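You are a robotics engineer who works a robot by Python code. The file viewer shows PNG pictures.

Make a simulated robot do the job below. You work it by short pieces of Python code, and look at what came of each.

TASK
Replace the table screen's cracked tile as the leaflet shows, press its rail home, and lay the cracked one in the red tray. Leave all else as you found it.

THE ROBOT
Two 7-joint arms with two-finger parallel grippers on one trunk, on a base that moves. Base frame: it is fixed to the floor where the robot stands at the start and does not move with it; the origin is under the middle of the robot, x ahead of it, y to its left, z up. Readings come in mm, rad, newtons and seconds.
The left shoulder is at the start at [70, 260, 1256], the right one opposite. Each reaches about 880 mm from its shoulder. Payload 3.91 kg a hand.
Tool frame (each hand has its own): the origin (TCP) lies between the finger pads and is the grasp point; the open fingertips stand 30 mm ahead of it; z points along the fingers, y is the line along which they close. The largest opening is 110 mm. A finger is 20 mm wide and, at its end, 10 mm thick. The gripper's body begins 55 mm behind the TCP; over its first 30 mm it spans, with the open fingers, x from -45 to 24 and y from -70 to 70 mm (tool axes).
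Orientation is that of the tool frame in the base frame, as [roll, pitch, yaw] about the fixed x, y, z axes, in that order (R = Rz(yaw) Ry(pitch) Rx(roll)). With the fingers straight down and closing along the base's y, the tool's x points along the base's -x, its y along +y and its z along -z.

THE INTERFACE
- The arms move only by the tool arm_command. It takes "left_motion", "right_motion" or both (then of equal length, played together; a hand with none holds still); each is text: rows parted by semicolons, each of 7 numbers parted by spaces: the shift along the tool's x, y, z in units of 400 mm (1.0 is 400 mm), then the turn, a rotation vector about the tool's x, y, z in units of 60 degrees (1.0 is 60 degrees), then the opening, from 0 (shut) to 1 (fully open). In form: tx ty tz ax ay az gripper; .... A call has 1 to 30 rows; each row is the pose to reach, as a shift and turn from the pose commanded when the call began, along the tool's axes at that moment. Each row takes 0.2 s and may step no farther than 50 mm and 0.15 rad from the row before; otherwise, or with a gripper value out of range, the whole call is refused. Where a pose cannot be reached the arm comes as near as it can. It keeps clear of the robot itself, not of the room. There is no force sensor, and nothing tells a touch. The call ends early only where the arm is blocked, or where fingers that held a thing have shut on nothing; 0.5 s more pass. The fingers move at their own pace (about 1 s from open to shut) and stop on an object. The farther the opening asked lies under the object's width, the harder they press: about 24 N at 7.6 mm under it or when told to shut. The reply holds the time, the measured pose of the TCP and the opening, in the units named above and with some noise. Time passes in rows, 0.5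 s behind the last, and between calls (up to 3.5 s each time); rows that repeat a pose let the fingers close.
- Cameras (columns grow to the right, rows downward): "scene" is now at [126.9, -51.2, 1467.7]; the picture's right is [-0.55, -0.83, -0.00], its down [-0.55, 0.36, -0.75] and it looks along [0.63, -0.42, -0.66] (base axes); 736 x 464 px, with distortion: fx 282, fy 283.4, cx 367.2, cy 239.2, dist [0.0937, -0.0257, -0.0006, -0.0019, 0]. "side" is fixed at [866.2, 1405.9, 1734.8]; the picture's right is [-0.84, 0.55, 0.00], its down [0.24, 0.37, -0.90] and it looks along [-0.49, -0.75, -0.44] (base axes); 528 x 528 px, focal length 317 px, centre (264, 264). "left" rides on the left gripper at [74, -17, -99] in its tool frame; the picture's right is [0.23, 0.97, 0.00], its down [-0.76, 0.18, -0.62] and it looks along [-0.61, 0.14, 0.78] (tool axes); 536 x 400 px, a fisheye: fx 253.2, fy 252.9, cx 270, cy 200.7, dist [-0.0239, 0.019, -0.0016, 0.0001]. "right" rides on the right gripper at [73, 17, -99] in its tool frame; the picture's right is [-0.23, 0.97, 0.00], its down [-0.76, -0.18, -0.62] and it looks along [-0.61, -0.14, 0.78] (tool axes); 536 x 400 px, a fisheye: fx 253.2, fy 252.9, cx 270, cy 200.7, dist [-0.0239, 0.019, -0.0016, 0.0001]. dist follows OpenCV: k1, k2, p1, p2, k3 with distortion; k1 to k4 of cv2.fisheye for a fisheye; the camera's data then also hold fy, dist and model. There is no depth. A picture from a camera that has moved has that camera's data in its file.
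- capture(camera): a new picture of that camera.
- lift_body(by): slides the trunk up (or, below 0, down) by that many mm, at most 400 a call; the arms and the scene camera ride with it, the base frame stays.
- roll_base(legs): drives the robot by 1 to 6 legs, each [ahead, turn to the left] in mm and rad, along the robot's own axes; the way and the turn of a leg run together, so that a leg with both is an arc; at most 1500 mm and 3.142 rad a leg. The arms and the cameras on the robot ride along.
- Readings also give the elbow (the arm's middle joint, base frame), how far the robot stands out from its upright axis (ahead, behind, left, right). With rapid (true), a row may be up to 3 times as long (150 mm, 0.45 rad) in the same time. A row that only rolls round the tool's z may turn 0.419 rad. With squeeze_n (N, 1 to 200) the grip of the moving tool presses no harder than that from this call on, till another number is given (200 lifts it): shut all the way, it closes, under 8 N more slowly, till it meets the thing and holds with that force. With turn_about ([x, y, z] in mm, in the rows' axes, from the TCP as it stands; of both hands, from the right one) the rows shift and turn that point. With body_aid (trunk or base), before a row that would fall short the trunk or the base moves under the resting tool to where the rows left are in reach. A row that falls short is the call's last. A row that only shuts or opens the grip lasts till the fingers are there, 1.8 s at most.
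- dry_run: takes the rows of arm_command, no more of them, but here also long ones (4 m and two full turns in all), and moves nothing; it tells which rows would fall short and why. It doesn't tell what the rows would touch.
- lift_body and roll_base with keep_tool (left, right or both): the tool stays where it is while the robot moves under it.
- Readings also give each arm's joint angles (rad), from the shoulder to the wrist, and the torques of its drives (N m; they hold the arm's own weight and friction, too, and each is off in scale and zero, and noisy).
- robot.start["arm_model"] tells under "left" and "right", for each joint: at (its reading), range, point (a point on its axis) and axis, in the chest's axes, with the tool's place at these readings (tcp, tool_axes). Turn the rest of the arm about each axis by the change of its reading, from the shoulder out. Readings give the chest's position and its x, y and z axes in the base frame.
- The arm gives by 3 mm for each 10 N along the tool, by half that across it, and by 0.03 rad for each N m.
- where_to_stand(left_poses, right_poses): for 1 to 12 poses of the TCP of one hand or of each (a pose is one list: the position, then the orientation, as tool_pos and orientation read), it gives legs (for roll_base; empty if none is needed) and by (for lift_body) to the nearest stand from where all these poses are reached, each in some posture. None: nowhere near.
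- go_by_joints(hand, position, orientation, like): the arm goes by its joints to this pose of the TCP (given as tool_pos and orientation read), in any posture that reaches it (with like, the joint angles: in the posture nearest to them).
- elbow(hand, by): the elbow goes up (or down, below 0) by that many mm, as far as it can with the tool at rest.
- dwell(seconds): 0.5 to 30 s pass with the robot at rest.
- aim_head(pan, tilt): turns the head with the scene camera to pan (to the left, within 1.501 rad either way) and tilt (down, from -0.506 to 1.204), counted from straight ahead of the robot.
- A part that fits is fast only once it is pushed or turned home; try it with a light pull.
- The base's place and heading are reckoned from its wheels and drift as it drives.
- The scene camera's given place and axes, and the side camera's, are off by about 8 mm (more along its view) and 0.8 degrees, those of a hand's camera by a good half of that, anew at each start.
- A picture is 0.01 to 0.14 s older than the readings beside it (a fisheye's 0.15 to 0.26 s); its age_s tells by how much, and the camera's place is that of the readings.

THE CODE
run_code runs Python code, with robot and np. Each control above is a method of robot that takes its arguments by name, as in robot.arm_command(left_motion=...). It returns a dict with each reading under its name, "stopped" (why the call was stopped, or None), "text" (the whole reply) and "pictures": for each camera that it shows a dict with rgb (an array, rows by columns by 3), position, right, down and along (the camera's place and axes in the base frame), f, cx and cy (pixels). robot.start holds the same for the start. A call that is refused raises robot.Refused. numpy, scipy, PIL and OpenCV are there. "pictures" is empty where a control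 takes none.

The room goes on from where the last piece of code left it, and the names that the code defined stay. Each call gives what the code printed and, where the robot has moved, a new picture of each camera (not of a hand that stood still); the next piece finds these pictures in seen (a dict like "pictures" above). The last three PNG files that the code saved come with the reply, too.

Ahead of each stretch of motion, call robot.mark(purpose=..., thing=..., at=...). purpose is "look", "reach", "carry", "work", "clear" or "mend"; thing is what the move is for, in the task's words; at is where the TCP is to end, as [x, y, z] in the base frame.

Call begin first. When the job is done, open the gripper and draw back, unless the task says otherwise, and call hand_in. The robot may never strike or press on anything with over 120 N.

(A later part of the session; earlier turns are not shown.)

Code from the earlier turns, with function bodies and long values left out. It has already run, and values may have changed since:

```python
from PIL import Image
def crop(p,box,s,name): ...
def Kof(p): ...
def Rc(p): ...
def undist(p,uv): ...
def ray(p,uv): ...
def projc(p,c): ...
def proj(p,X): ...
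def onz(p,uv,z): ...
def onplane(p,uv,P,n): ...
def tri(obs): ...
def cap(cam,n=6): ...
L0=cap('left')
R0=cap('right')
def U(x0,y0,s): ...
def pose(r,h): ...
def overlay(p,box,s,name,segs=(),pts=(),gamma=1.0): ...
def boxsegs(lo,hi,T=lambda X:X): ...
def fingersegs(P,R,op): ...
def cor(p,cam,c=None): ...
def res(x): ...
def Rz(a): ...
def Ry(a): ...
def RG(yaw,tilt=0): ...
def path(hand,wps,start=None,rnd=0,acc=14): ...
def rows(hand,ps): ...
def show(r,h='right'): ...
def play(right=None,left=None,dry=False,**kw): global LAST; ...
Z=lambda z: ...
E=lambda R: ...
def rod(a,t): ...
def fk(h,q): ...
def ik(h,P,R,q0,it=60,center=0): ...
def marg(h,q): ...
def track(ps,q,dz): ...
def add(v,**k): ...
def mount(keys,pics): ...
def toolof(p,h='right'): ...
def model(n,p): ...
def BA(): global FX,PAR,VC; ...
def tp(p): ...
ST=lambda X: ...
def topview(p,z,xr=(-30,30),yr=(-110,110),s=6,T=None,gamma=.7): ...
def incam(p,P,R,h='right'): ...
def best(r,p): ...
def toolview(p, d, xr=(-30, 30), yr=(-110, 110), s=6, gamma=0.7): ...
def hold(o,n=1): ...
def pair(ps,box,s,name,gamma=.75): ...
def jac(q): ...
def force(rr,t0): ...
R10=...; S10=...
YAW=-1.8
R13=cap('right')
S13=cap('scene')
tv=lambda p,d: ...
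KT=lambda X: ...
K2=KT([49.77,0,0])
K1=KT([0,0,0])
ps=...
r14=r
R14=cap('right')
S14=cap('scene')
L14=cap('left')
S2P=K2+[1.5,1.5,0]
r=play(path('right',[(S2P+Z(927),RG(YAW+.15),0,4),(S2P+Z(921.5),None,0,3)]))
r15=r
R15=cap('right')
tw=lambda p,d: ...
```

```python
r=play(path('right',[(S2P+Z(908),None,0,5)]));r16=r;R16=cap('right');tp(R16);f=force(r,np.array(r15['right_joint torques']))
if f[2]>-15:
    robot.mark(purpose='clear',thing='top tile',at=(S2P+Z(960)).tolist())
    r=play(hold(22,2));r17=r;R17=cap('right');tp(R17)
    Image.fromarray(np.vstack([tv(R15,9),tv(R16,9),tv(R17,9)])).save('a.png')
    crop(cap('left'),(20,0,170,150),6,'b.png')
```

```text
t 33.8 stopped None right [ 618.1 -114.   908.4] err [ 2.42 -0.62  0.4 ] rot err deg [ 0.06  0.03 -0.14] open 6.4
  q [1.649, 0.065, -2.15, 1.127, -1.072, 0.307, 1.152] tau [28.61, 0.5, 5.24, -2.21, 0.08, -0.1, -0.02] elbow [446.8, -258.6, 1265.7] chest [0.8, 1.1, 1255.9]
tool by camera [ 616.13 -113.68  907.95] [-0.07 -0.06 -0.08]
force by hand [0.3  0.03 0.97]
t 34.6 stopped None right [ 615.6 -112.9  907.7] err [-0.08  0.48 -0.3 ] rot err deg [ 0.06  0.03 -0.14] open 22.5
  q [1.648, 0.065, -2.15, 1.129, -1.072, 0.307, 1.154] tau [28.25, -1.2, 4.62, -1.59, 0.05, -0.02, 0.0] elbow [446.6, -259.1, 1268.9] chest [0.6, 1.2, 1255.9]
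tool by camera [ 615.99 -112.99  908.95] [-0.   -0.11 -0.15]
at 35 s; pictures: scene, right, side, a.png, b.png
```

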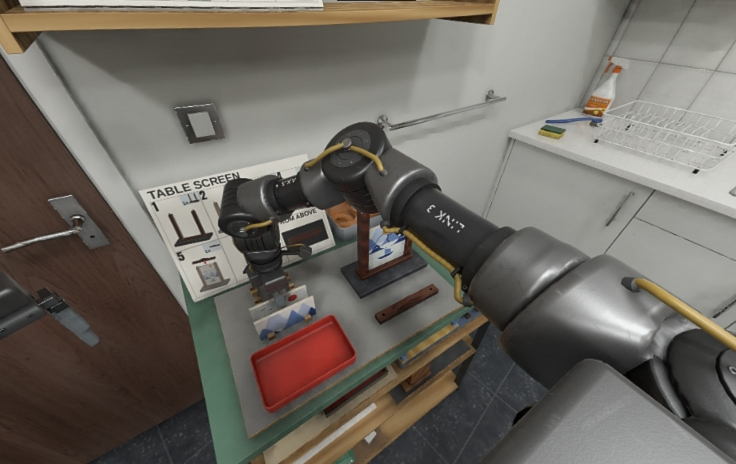

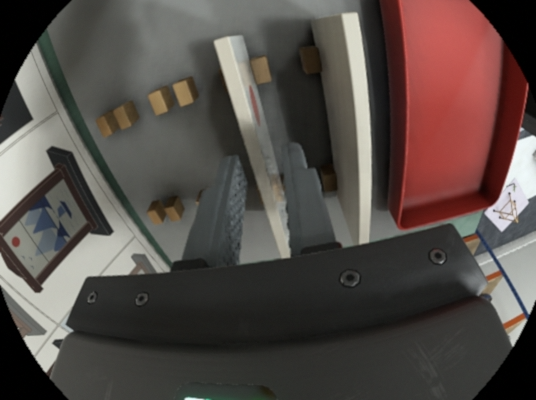

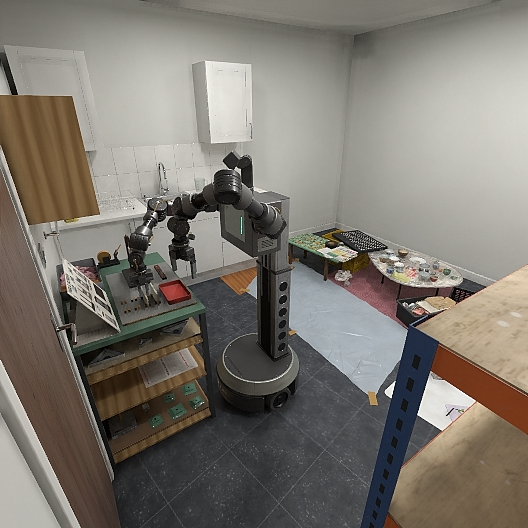

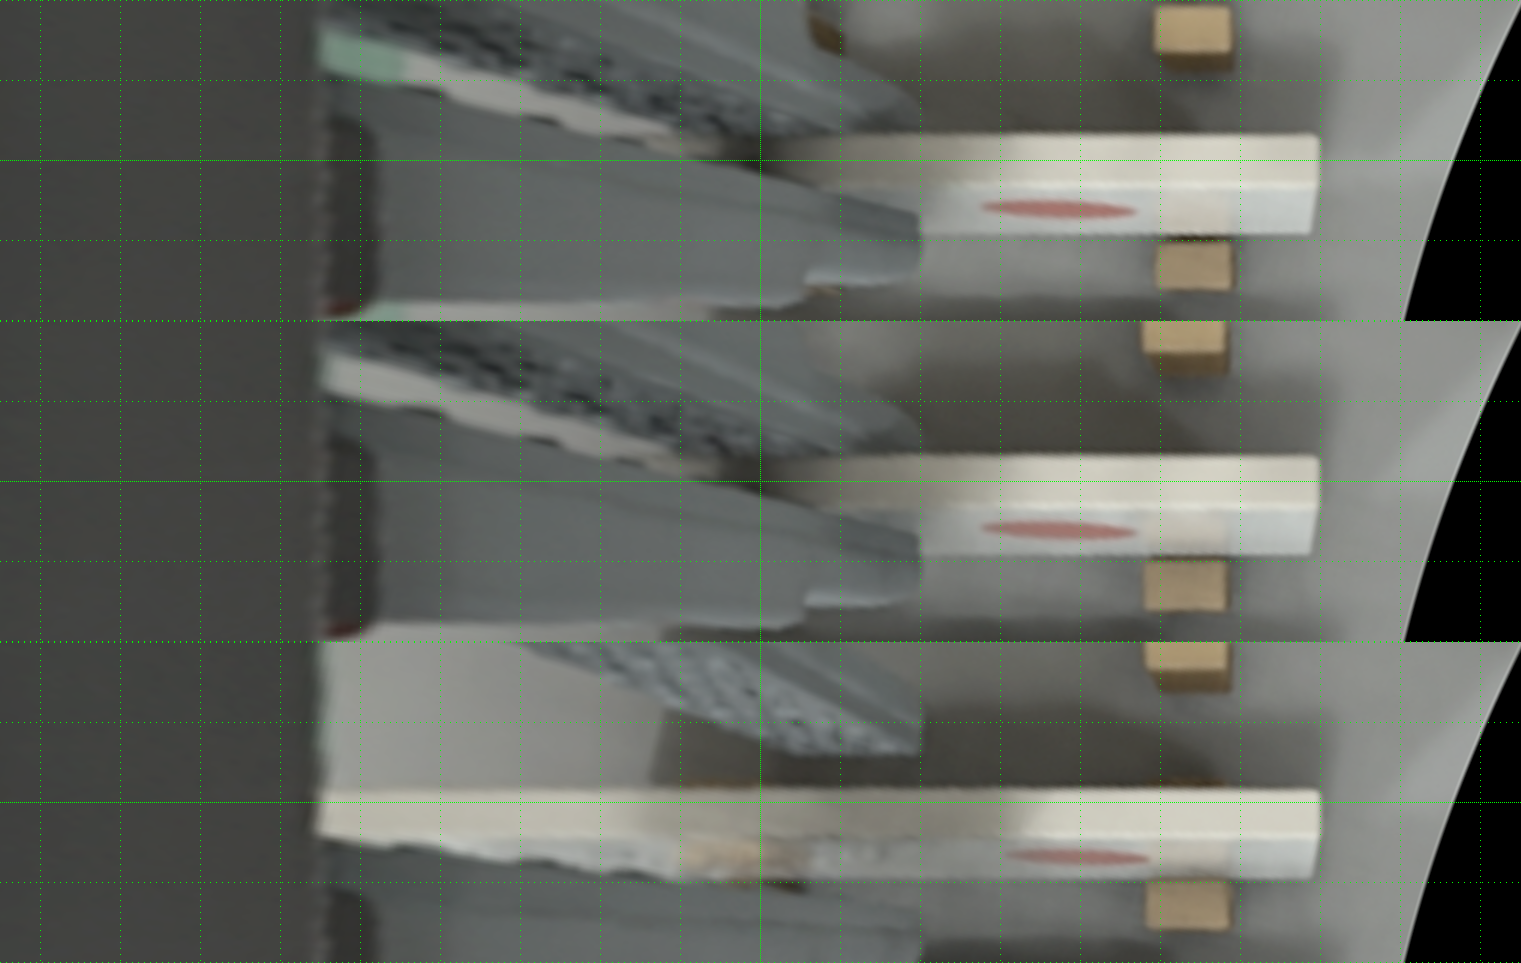

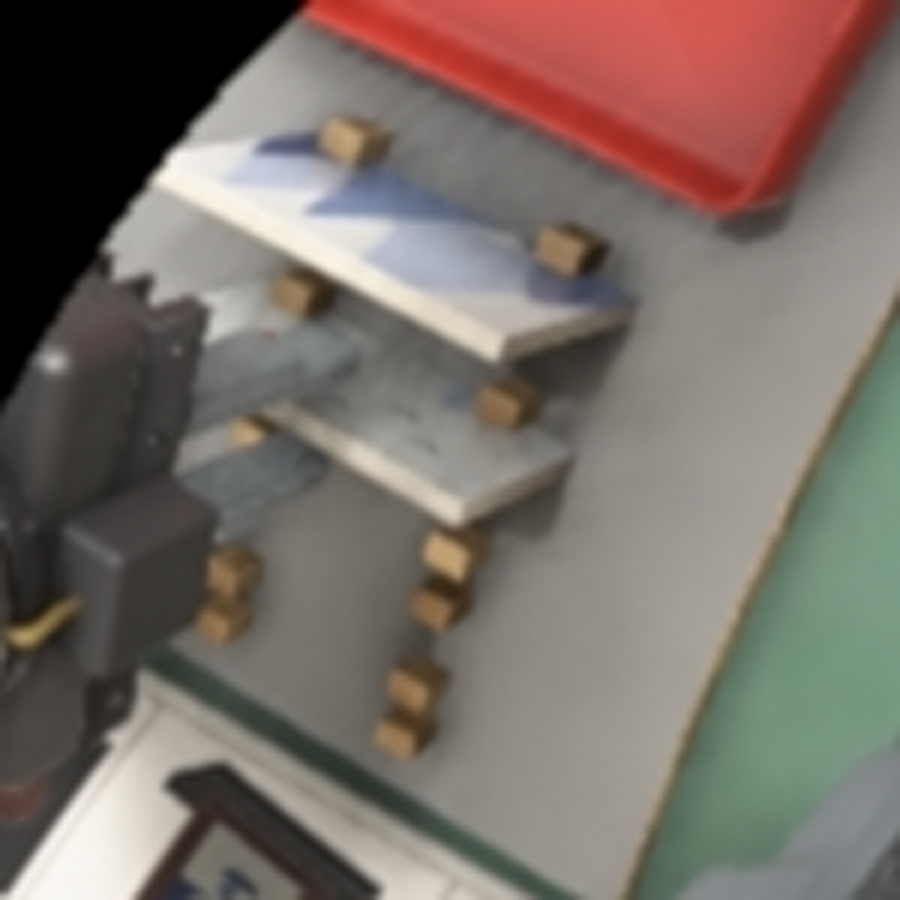

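```python
robot.mark(purpose='reach',thing='cracked tile',at=[591,-423,1009])
ps=path('right',[(S2P+Z(960),None,22,25),([598,-260,1135],RG(YAW),22,48),([591.3,-423,1142],None,22,45),([591.3,-423,1045],None,22,30)],rnd=10)
r=play(ps);r18=r;R18=cap('right');tp(R18);S18=cap('scene')
Image.fromarray(np.vstack([tv(R10,47),tv(R18,47),tv(R18,1045.5-1063)])).save('a.png')
P,R=best(r,R18)
overlay(cor(S18,'scene'),(340,130,470,260),9,'b.png',pts=[P+R@[67.4,18.2,-89.5],ST([0,-78.5,1082]),ST([0,78.5,1082])],gamma=.7)
print('cracked top',onplane(cor(S13,'scene'),U(340,150,7)(1050-700,505),ST([-3.5,0,0]),Rz(-1.8)@[1,0,0]))
```

```text
t 38.2 stopped None right [ 593.7 -422.1 1043.9] err [ 2.4  0.9 -1.1] rot err deg [0.06 0.03 0.01] open 22.5
  q [2.016, 0.658, -2.327, 1.358, -1.182, 0.436, 0.684] tau [24.26, -3.71, 6.38, -2.4, 0.03, -0.18, 0.02] elbow [363.7, -473.0, 1370.1] chest [0.7, 1.0, 1256.3]
tool by camera [ 591.23 -421.68 1044.41] [-0.01 -0.   -0.08]
cracked top [ 587.02 -426.49 1011.9 ]
at 38 s; pictures: scene, right, side, a.png, b.png
```

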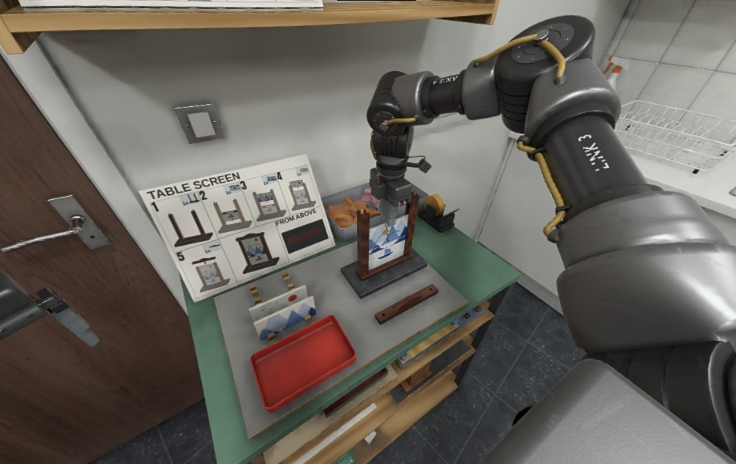

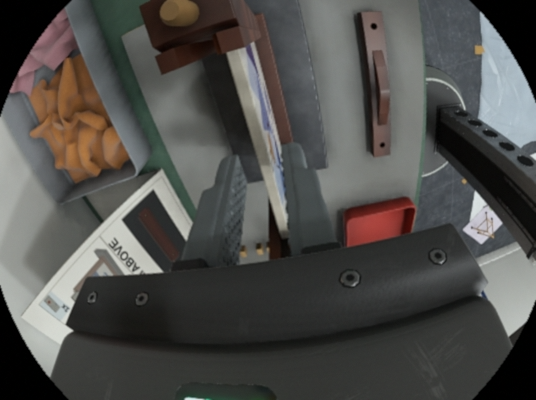

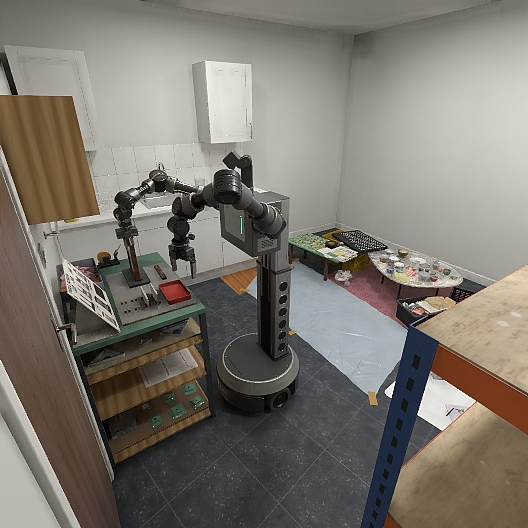

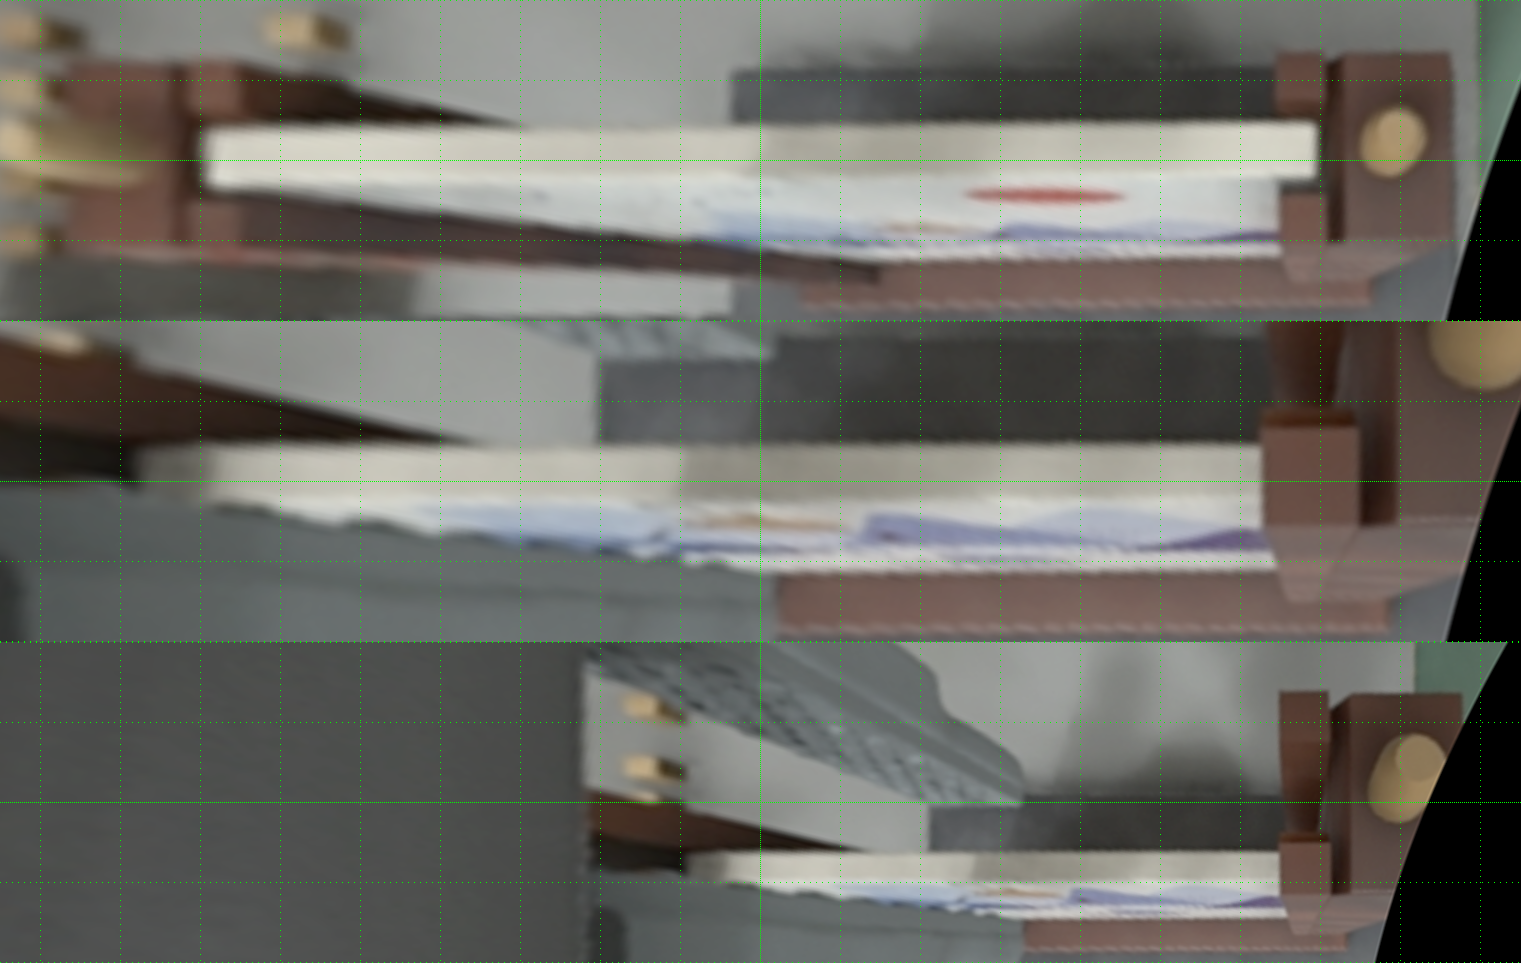

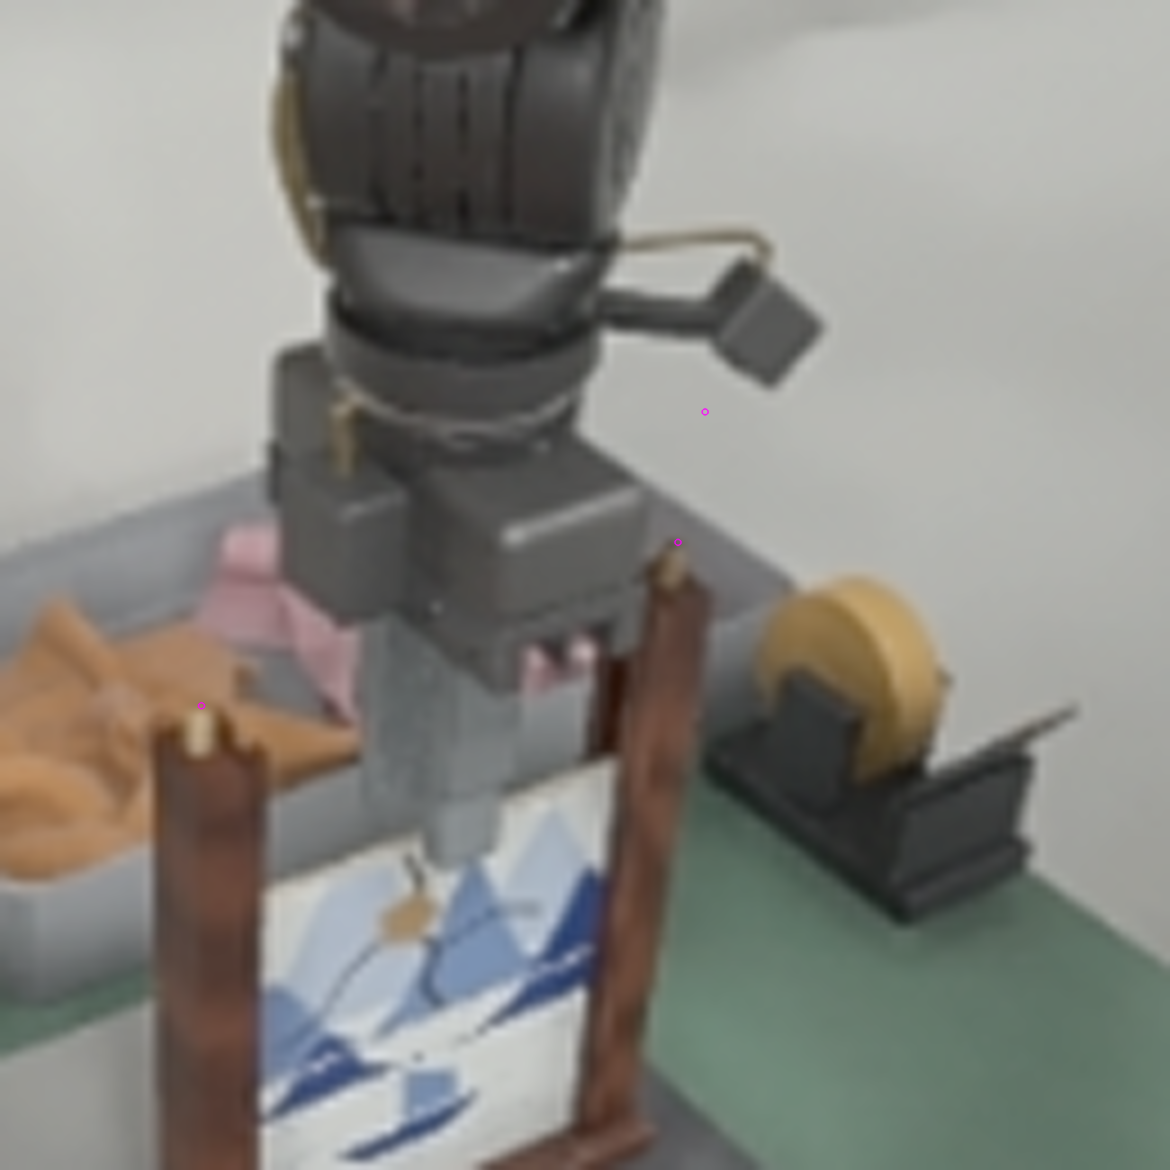

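```python
def frontview(p,T,x,zr,yr=(-100,100),s=4):
    return topview(p,0,zr,yr,s,lambda X:T([x,X[1],X[0]]))
L18=cap('left')
Image.fromarray(np.hstack([frontview(cor(S10,'scene'),ST,-3.5,(840,1100),(-90,90),3),frontview(cor(S18,'scene'),ST,-3.5,(840,1100),(-90,90),3),frontview(cor(R0,'right'),ST,-3.5,(840,1100),(-90,90),3)])).save('a.png')
Image.fromarray(np.vstack([np.hstack([frontview(cor(S18,'scene'),KT,x,(820,920)),frontview(cor(L18,'left'),KT,x,(820,920))]) for x in(-3.5,46.5)])).save('b.png')
Image.fromarray(np.vstack([frontview(incam(R,*best(rr,R)),KT,4,(820,920),s=6) for R,rr in((R14,r14),(R17,r17))])).save('c.png')
```

```text
at 38 s; pictures: a.png, b.png, c.png
```

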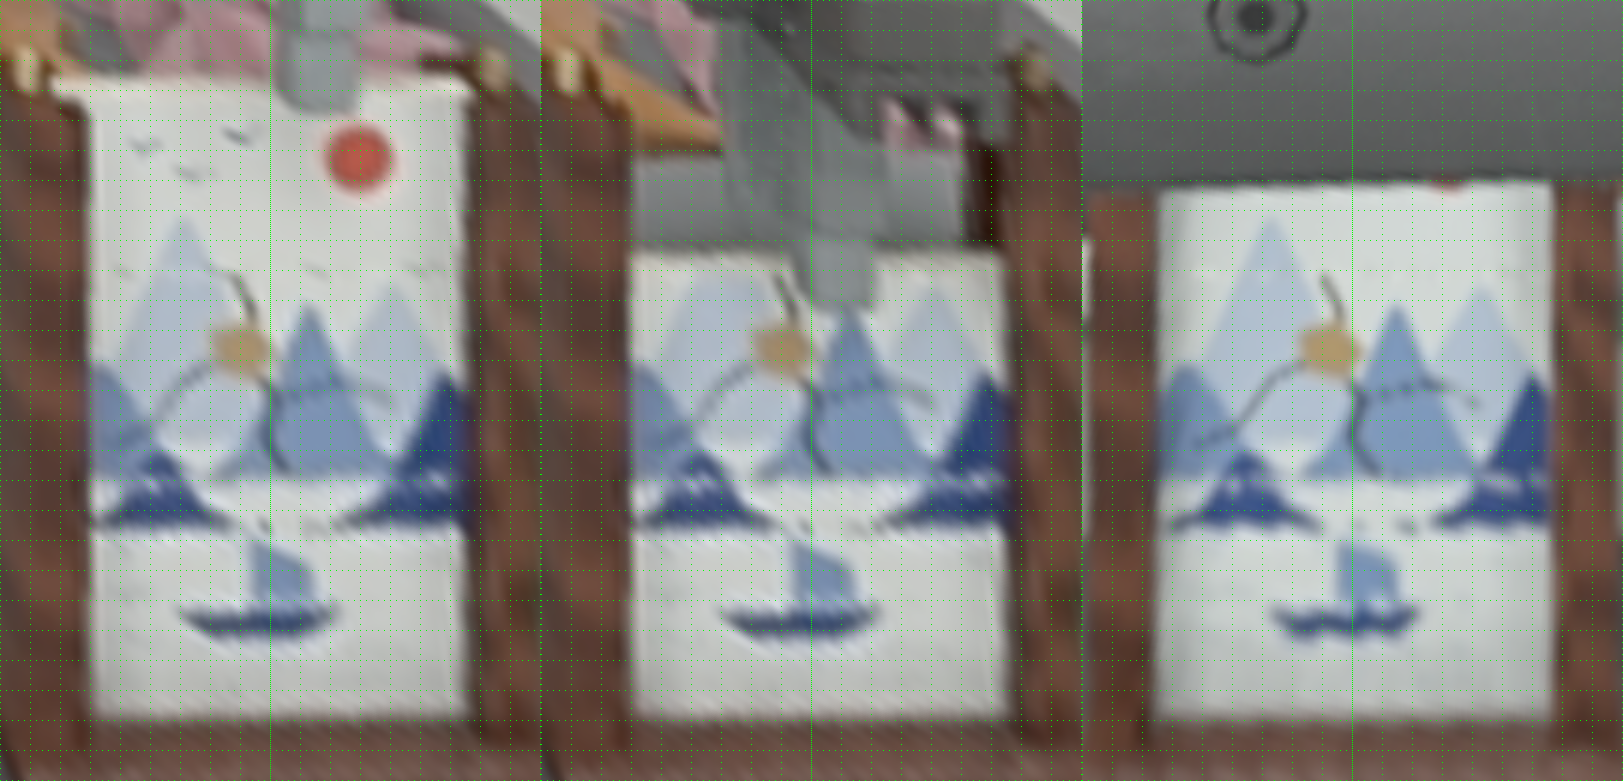

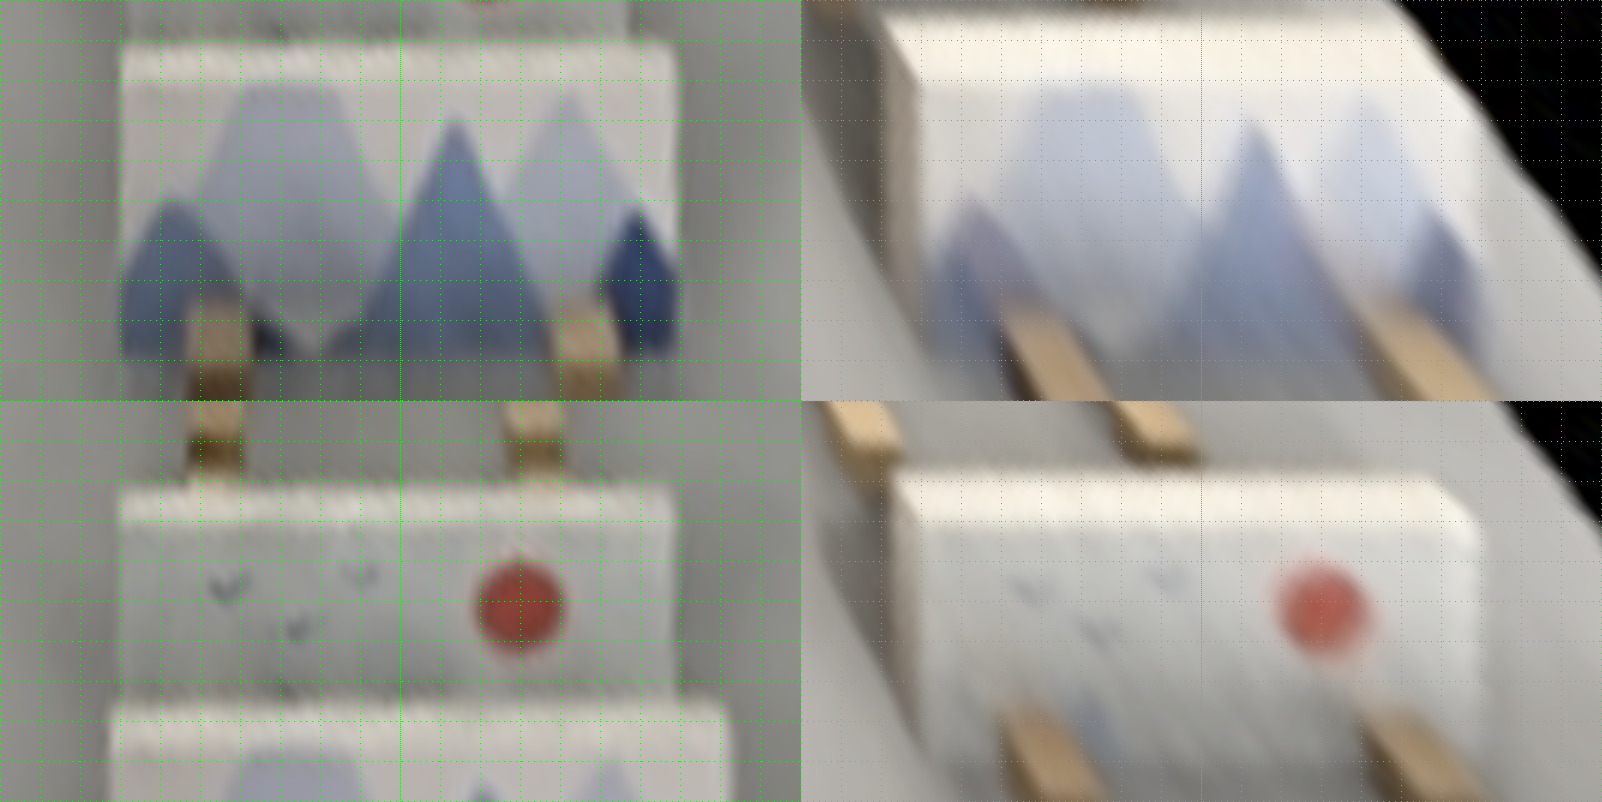

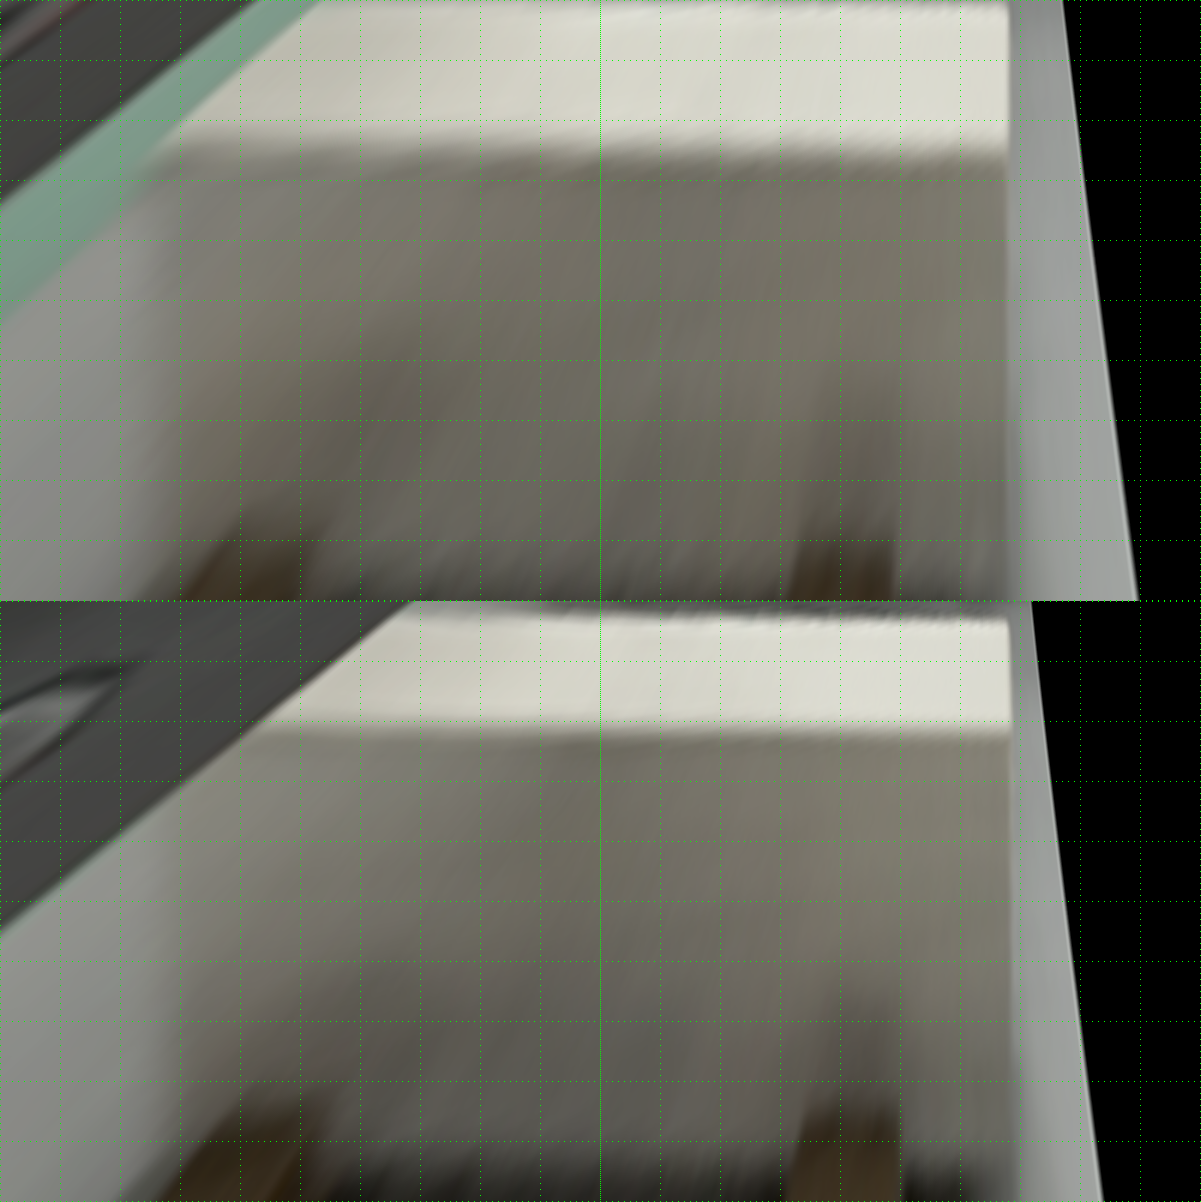

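```python
r=play(path('right',[([590.6,-423,1019],RG(YAW),20,12)]));R19=cap('right');tp(R19);r19=r
r=play(hold(0,3));r20=r;R20=cap('right');tp(R20);force(r,np.array(r19['right_joint torques']))
Image.fromarray(np.vstack([tv(R19,9),tv(R20,9)])).save('a.png')
```

```text
t 39.4 stopped None right [ 591.8 -423.7 1018.8] err [ 1.2 -0.7 -0.2] rot err deg [-0.   -0.03  0.01] open 19.6
  q [1.941, 0.681, -2.265, 1.347, -1.187, 0.377, 0.672] tau [24.58, -3.2, 5.77, -1.78, 0.0, -0.06, 0.08] elbow [365.8, -478.5, 1351.7] chest [0.7, -0.8, 1256.2]
tool by camera [ 590.78 -422.4  1019.4 ] [ 0.04 -0.08 -0.09]
t 40.3 stopped None right [ 591.9 -423.9 1018.8] err [ 1.3 -0.9 -0.2] rot err deg [0.   0.03 0.01] open 6.7
  q [1.941, 0.679, -2.265, 1.346, -1.187, 0.377, 0.672] tau [24.46, -3.76, 5.87, -1.8, 0.08, 0.1, 0.04] elbow [365.8, -478.5, 1351.7] chest [0.7, -1.0, 1256.2]
tool by camera [ 590.87 -422.57 1019.42] [ 0.06 -0.09 -0.07]
force by hand [-0.13  0.68  0.03]
at 40 s; pictures: scene, right, side, a.png
```

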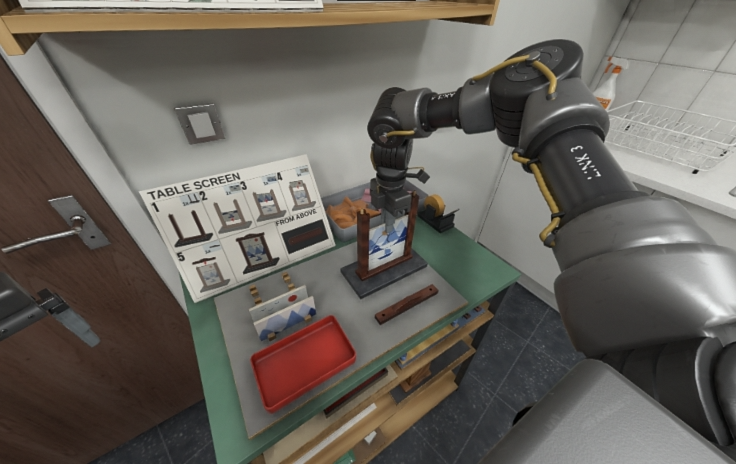

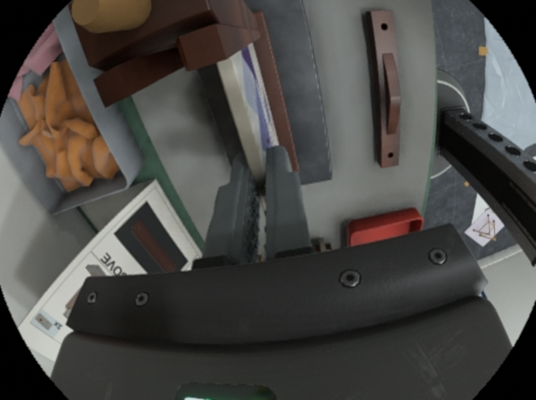

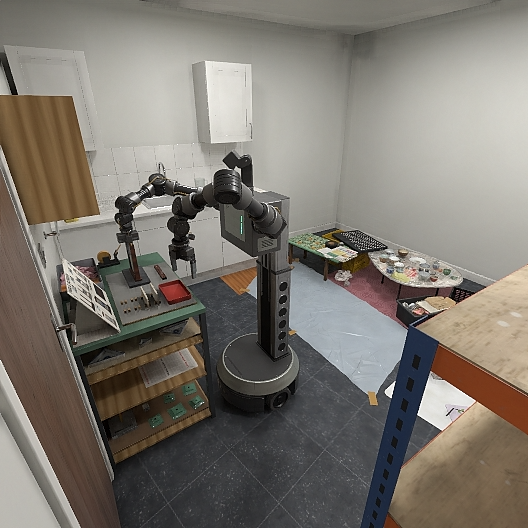

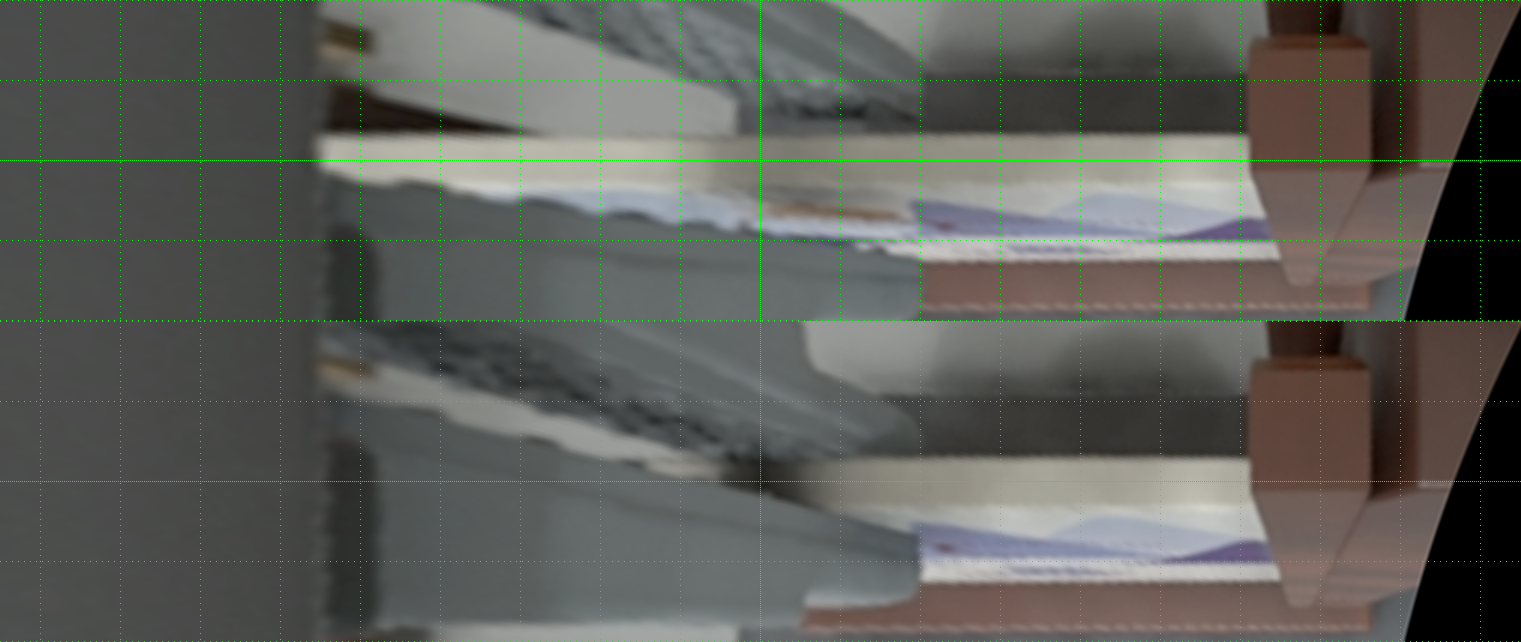

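```python
robot.mark(purpose='carry',thing='cracked tile',at=[455,-109,895])
r=play(path('right',[([590.7,-423,1035],None,0,9),([590.8,-423,1138],None,0,18)]));r21=r;R21=cap('right');tp(R21);S21=cap('scene')
Image.fromarray(np.vstack([tv(R13,9),tv(R21,9),tv(R21,77)])).save('a.png')
Image.fromarray(frontview(cor(S21,'scene'),ST,-3.5,(840,1150),(-100,100),3)).save('b.png')
C14=incam(R14,*best(r14,R14))
TT=lambda X:np.array([461,-109,0])+Rz(-1.8)@np.array(X,float)
Image.fromarray(np.vstack([np.hstack([topview(p,858,(-80,80),(-120,120),3,TT) for p in q]) for q in((C14,cor(L0,'left')),(cor(S21,'scene'),incam(R21,*best(r21,R21))))])).save('c.png')
def tiltpose(B,th,L=77): R=RG(YAW,th);return np.array(B,float)-R[:,2]*L,R
for th in(35,40,45,50,55):
    p,R=tiltpose([500,-110,836],th)
    ps=path('right',[([591,-420,1185],None,0,30),([540,-290,1160],None,0,48),([478,-125,1010],RG(YAW,12),0,48),(p+Z(45),R,0,48),(p,R,0,30),(p+[-25,0,-30],R,0,30)])
    print(th,p);play(ps,dry=True)
```

```text
t 42.5 stopped None right [ 590.8 -423.8 1138.7] err [ 0.  -0.8  0.7] rot err deg [ 0.    0.09 -0.16] open 6.7
  q [2.157, 0.62, -2.295, 1.269, -1.379, 0.552, 0.562] tau [25.23, -6.02, 5.64, -2.68, -0.16, -0.11, 0.07] elbow [348.5, -460.2, 1416.5] chest [-0.8, 0.7, 1255.1]
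tool by camera [ 590.17 -423.63 1139.74] [ 0.02  0.01 -0.04]
35 [ 455.86 -108.61  899.07]
18 rows: every row is in reach
40 [ 450.53 -108.45  894.99]
18 rows: every row is in reach
45 [ 445.58 -108.29  890.45]
19 rows: right hand would fall short: row 17, 18, 19 (row 17: joint 2, 3, 5 at its end (1 is at the shoulder); short by 18.0 mm and 0.0 rad; another posture of the arm reaches the last pose; with body_aid the robot looks for a place from which the rows are in reach)
50 [ 441.04 -108.15  885.49]
20 rows: right hand would fall short: row 16, 17, 18, 19, 20 (row 16: joint 2, 3, 5 at its end (1 is at the shoulder); short by 8.0 mm and 0.052 rad; another posture of the arm reaches the last pose; with body_aid the robot looks for a place from which the rows are in reach)
55 [ 436.96 -108.02  880.17]
20 rows: right hand would fall short: row 16, 17, 18, 19, 20 (row 16: joint 2, 3, 5, 7 at its end (1 is at the shoulder); short by 17.0 mm and 0.14 rad; another posture of the arm reaches the last pose; with body_aid the robot looks for a place from which the rows are in reach)
at 43 s; pictures: scene, right, side, a.png, b.png, c.png
```

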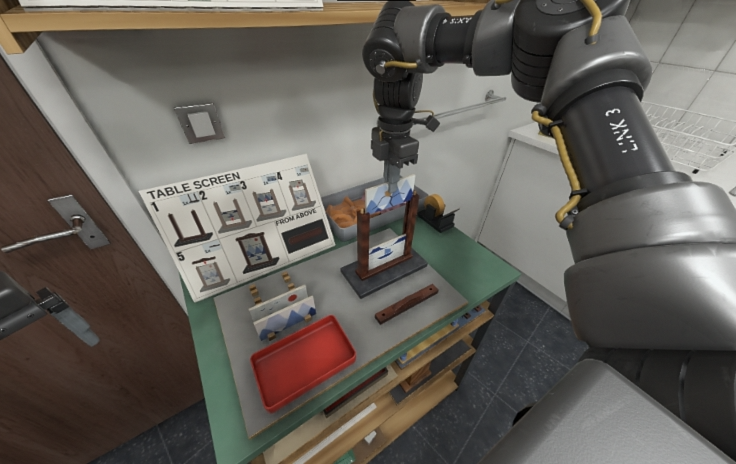

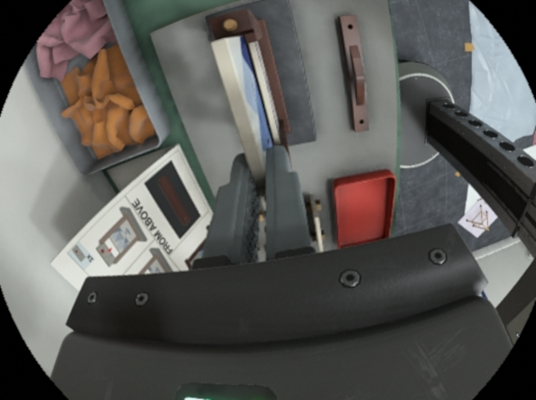

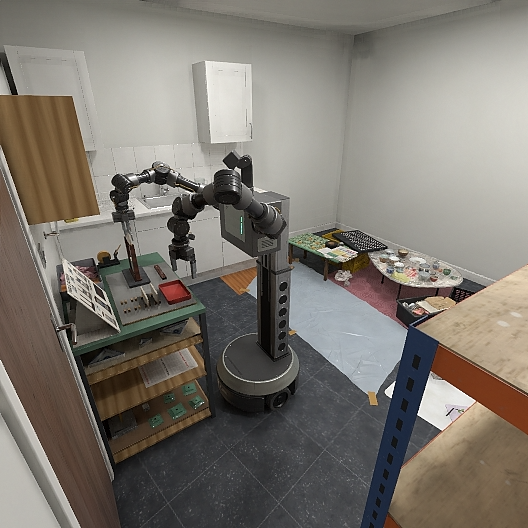

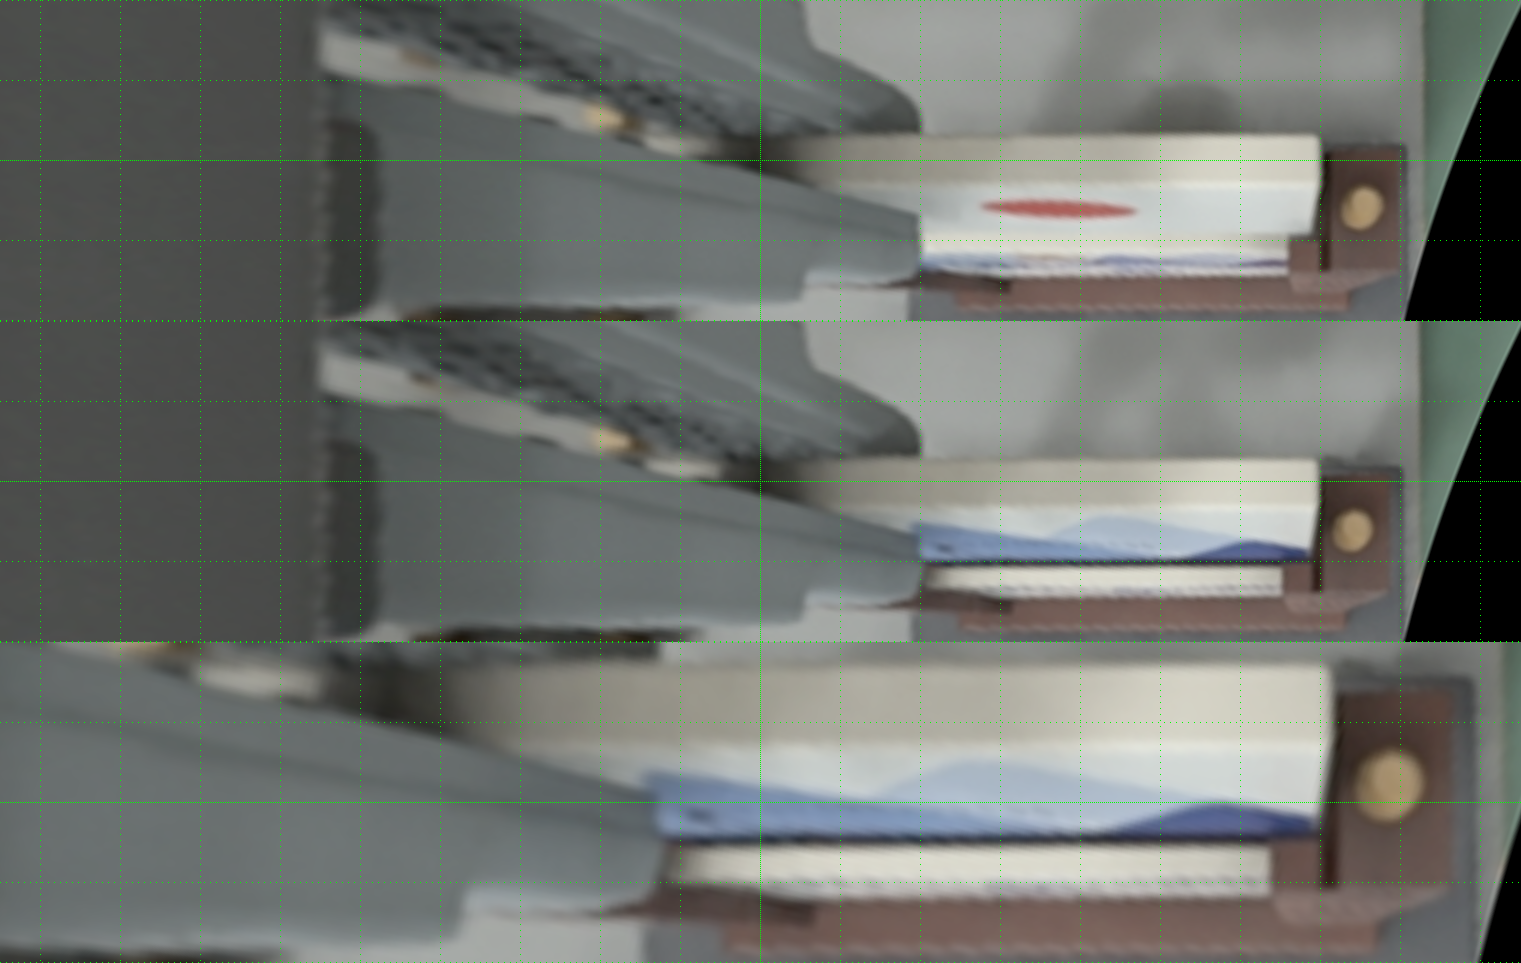

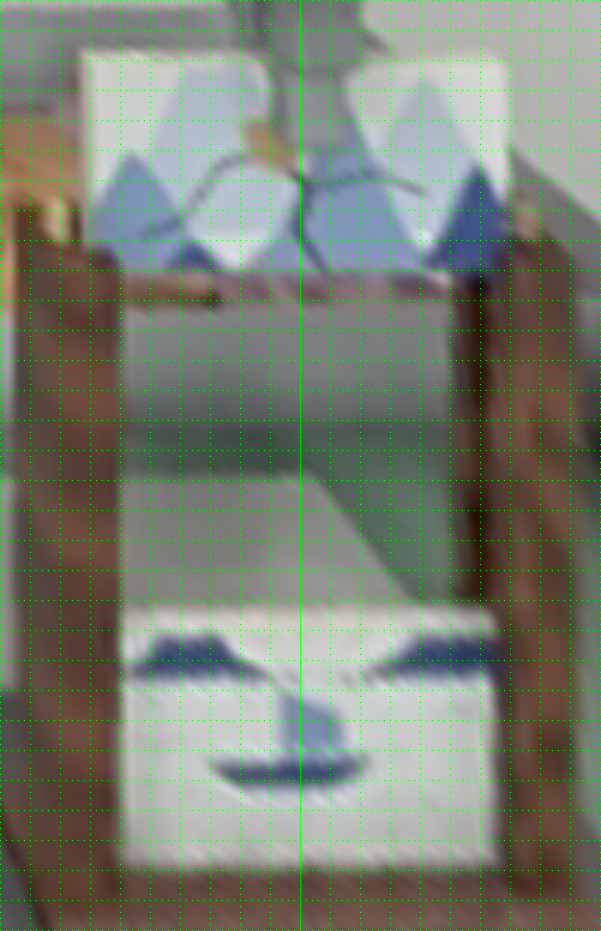

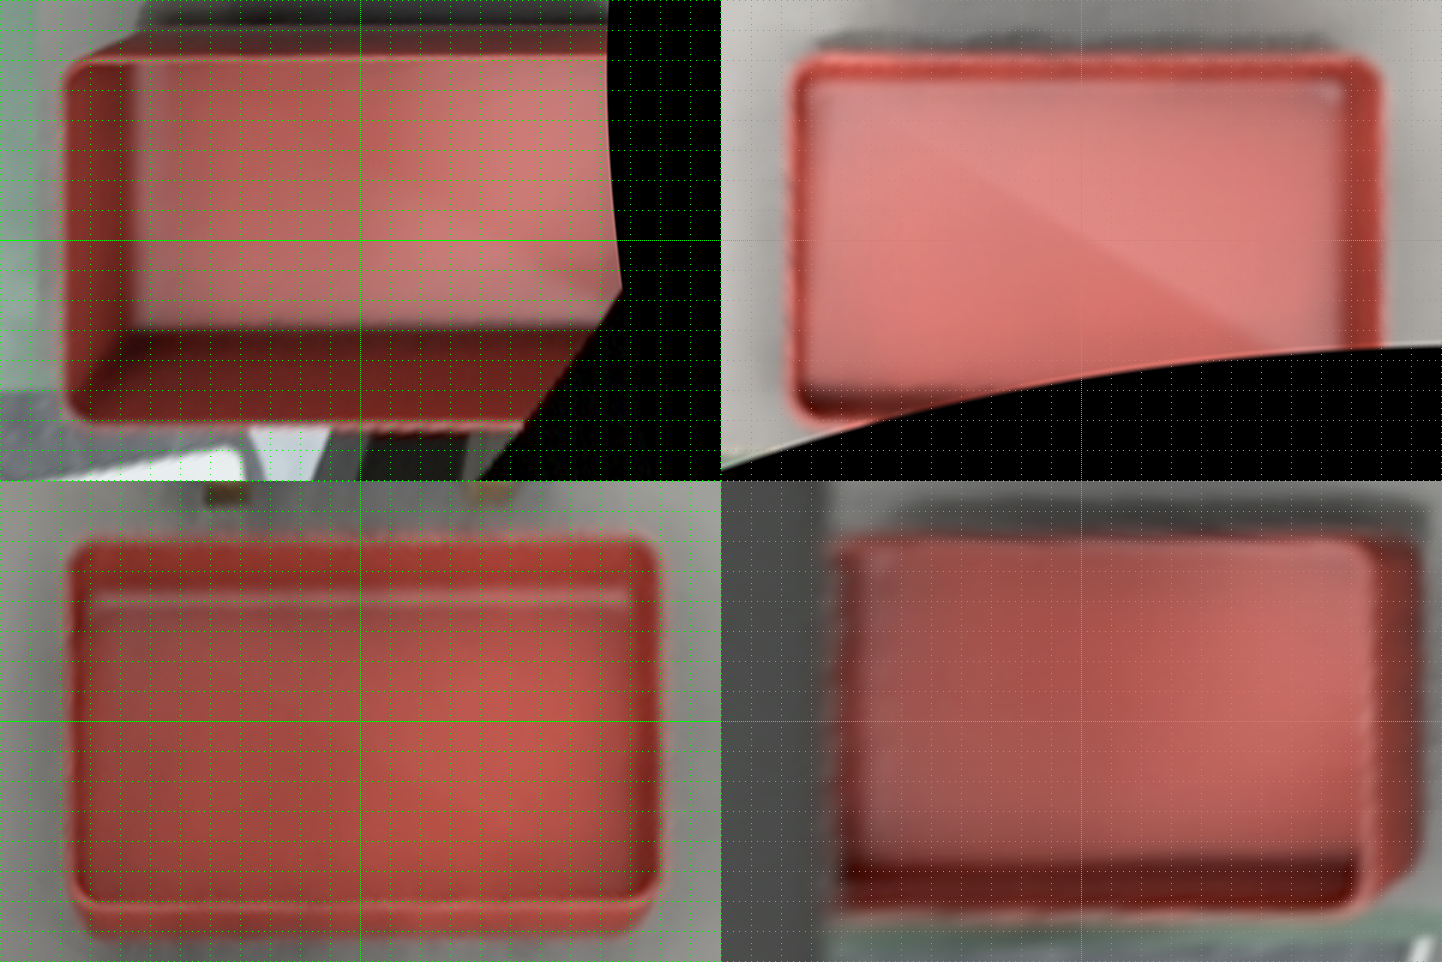

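```python
TH=37;th=np.radians(TH);Cx,Cz=46.,833.8
B=TT([Cx+3.5*np.cos(th),-1,Cz+3.5*np.sin(th)]);p,RT=tiltpose(B,TH)
ps=path('right',[([590.8,-423,1178],None,0,16),([586,-415,1185],None,0,12),([525,-300,1160],None,0,48),([482,-125,1010],RG(YAW,14),0,48),(p+Z(45),RT,0,46),(p+Z(6),RT,0,30),(p,RT,0,4)],rnd=6)
play(ps,dry=True)
r=play(ps);r22=r;R22=cap('right');tp(R22);S22=cap('scene');L22=cap('left')
P,R=best(r,R22)
tilesegs=lambda P,R:boxsegs([-69.5,-3.5,9],[69.5,3.5,77],lambda X:P+R@X)
overlay(incam(R22,P,R),(100,0,420,270),4,'a.png',tilesegs(P,R)+boxsegs([-60,-98,833.8],[60,96,858],TT),gamma=.7)
crop(L22,(60,0,200,90),8,'b.png')
crop(cap('side'),(130,240,220,320),10,'c.png')
```

```text
20 rows: every row is in reach
t 46.8 stopped None right [ 464.4 -109.2  899.7] err [0.98 0.88 2.3 ] rot err deg [ 0.11 -0.17  0.07] open 6.7
  q [1.684, -0.077, -2.347, 2.149, -1.281, -0.822, 2.347] tau [20.95, 1.05, 3.39, 1.01, -0.71, -0.28, -0.14] elbow [445.8, -209.8, 1275.9] chest [0.1, 0.2, 1256.2]
tool by camera [ 462.22 -109.29  899.52] [ -1.03 -37.3   -0.01]
at 47 s; pictures: scene, right, side, a.png, b.png, c.png
```

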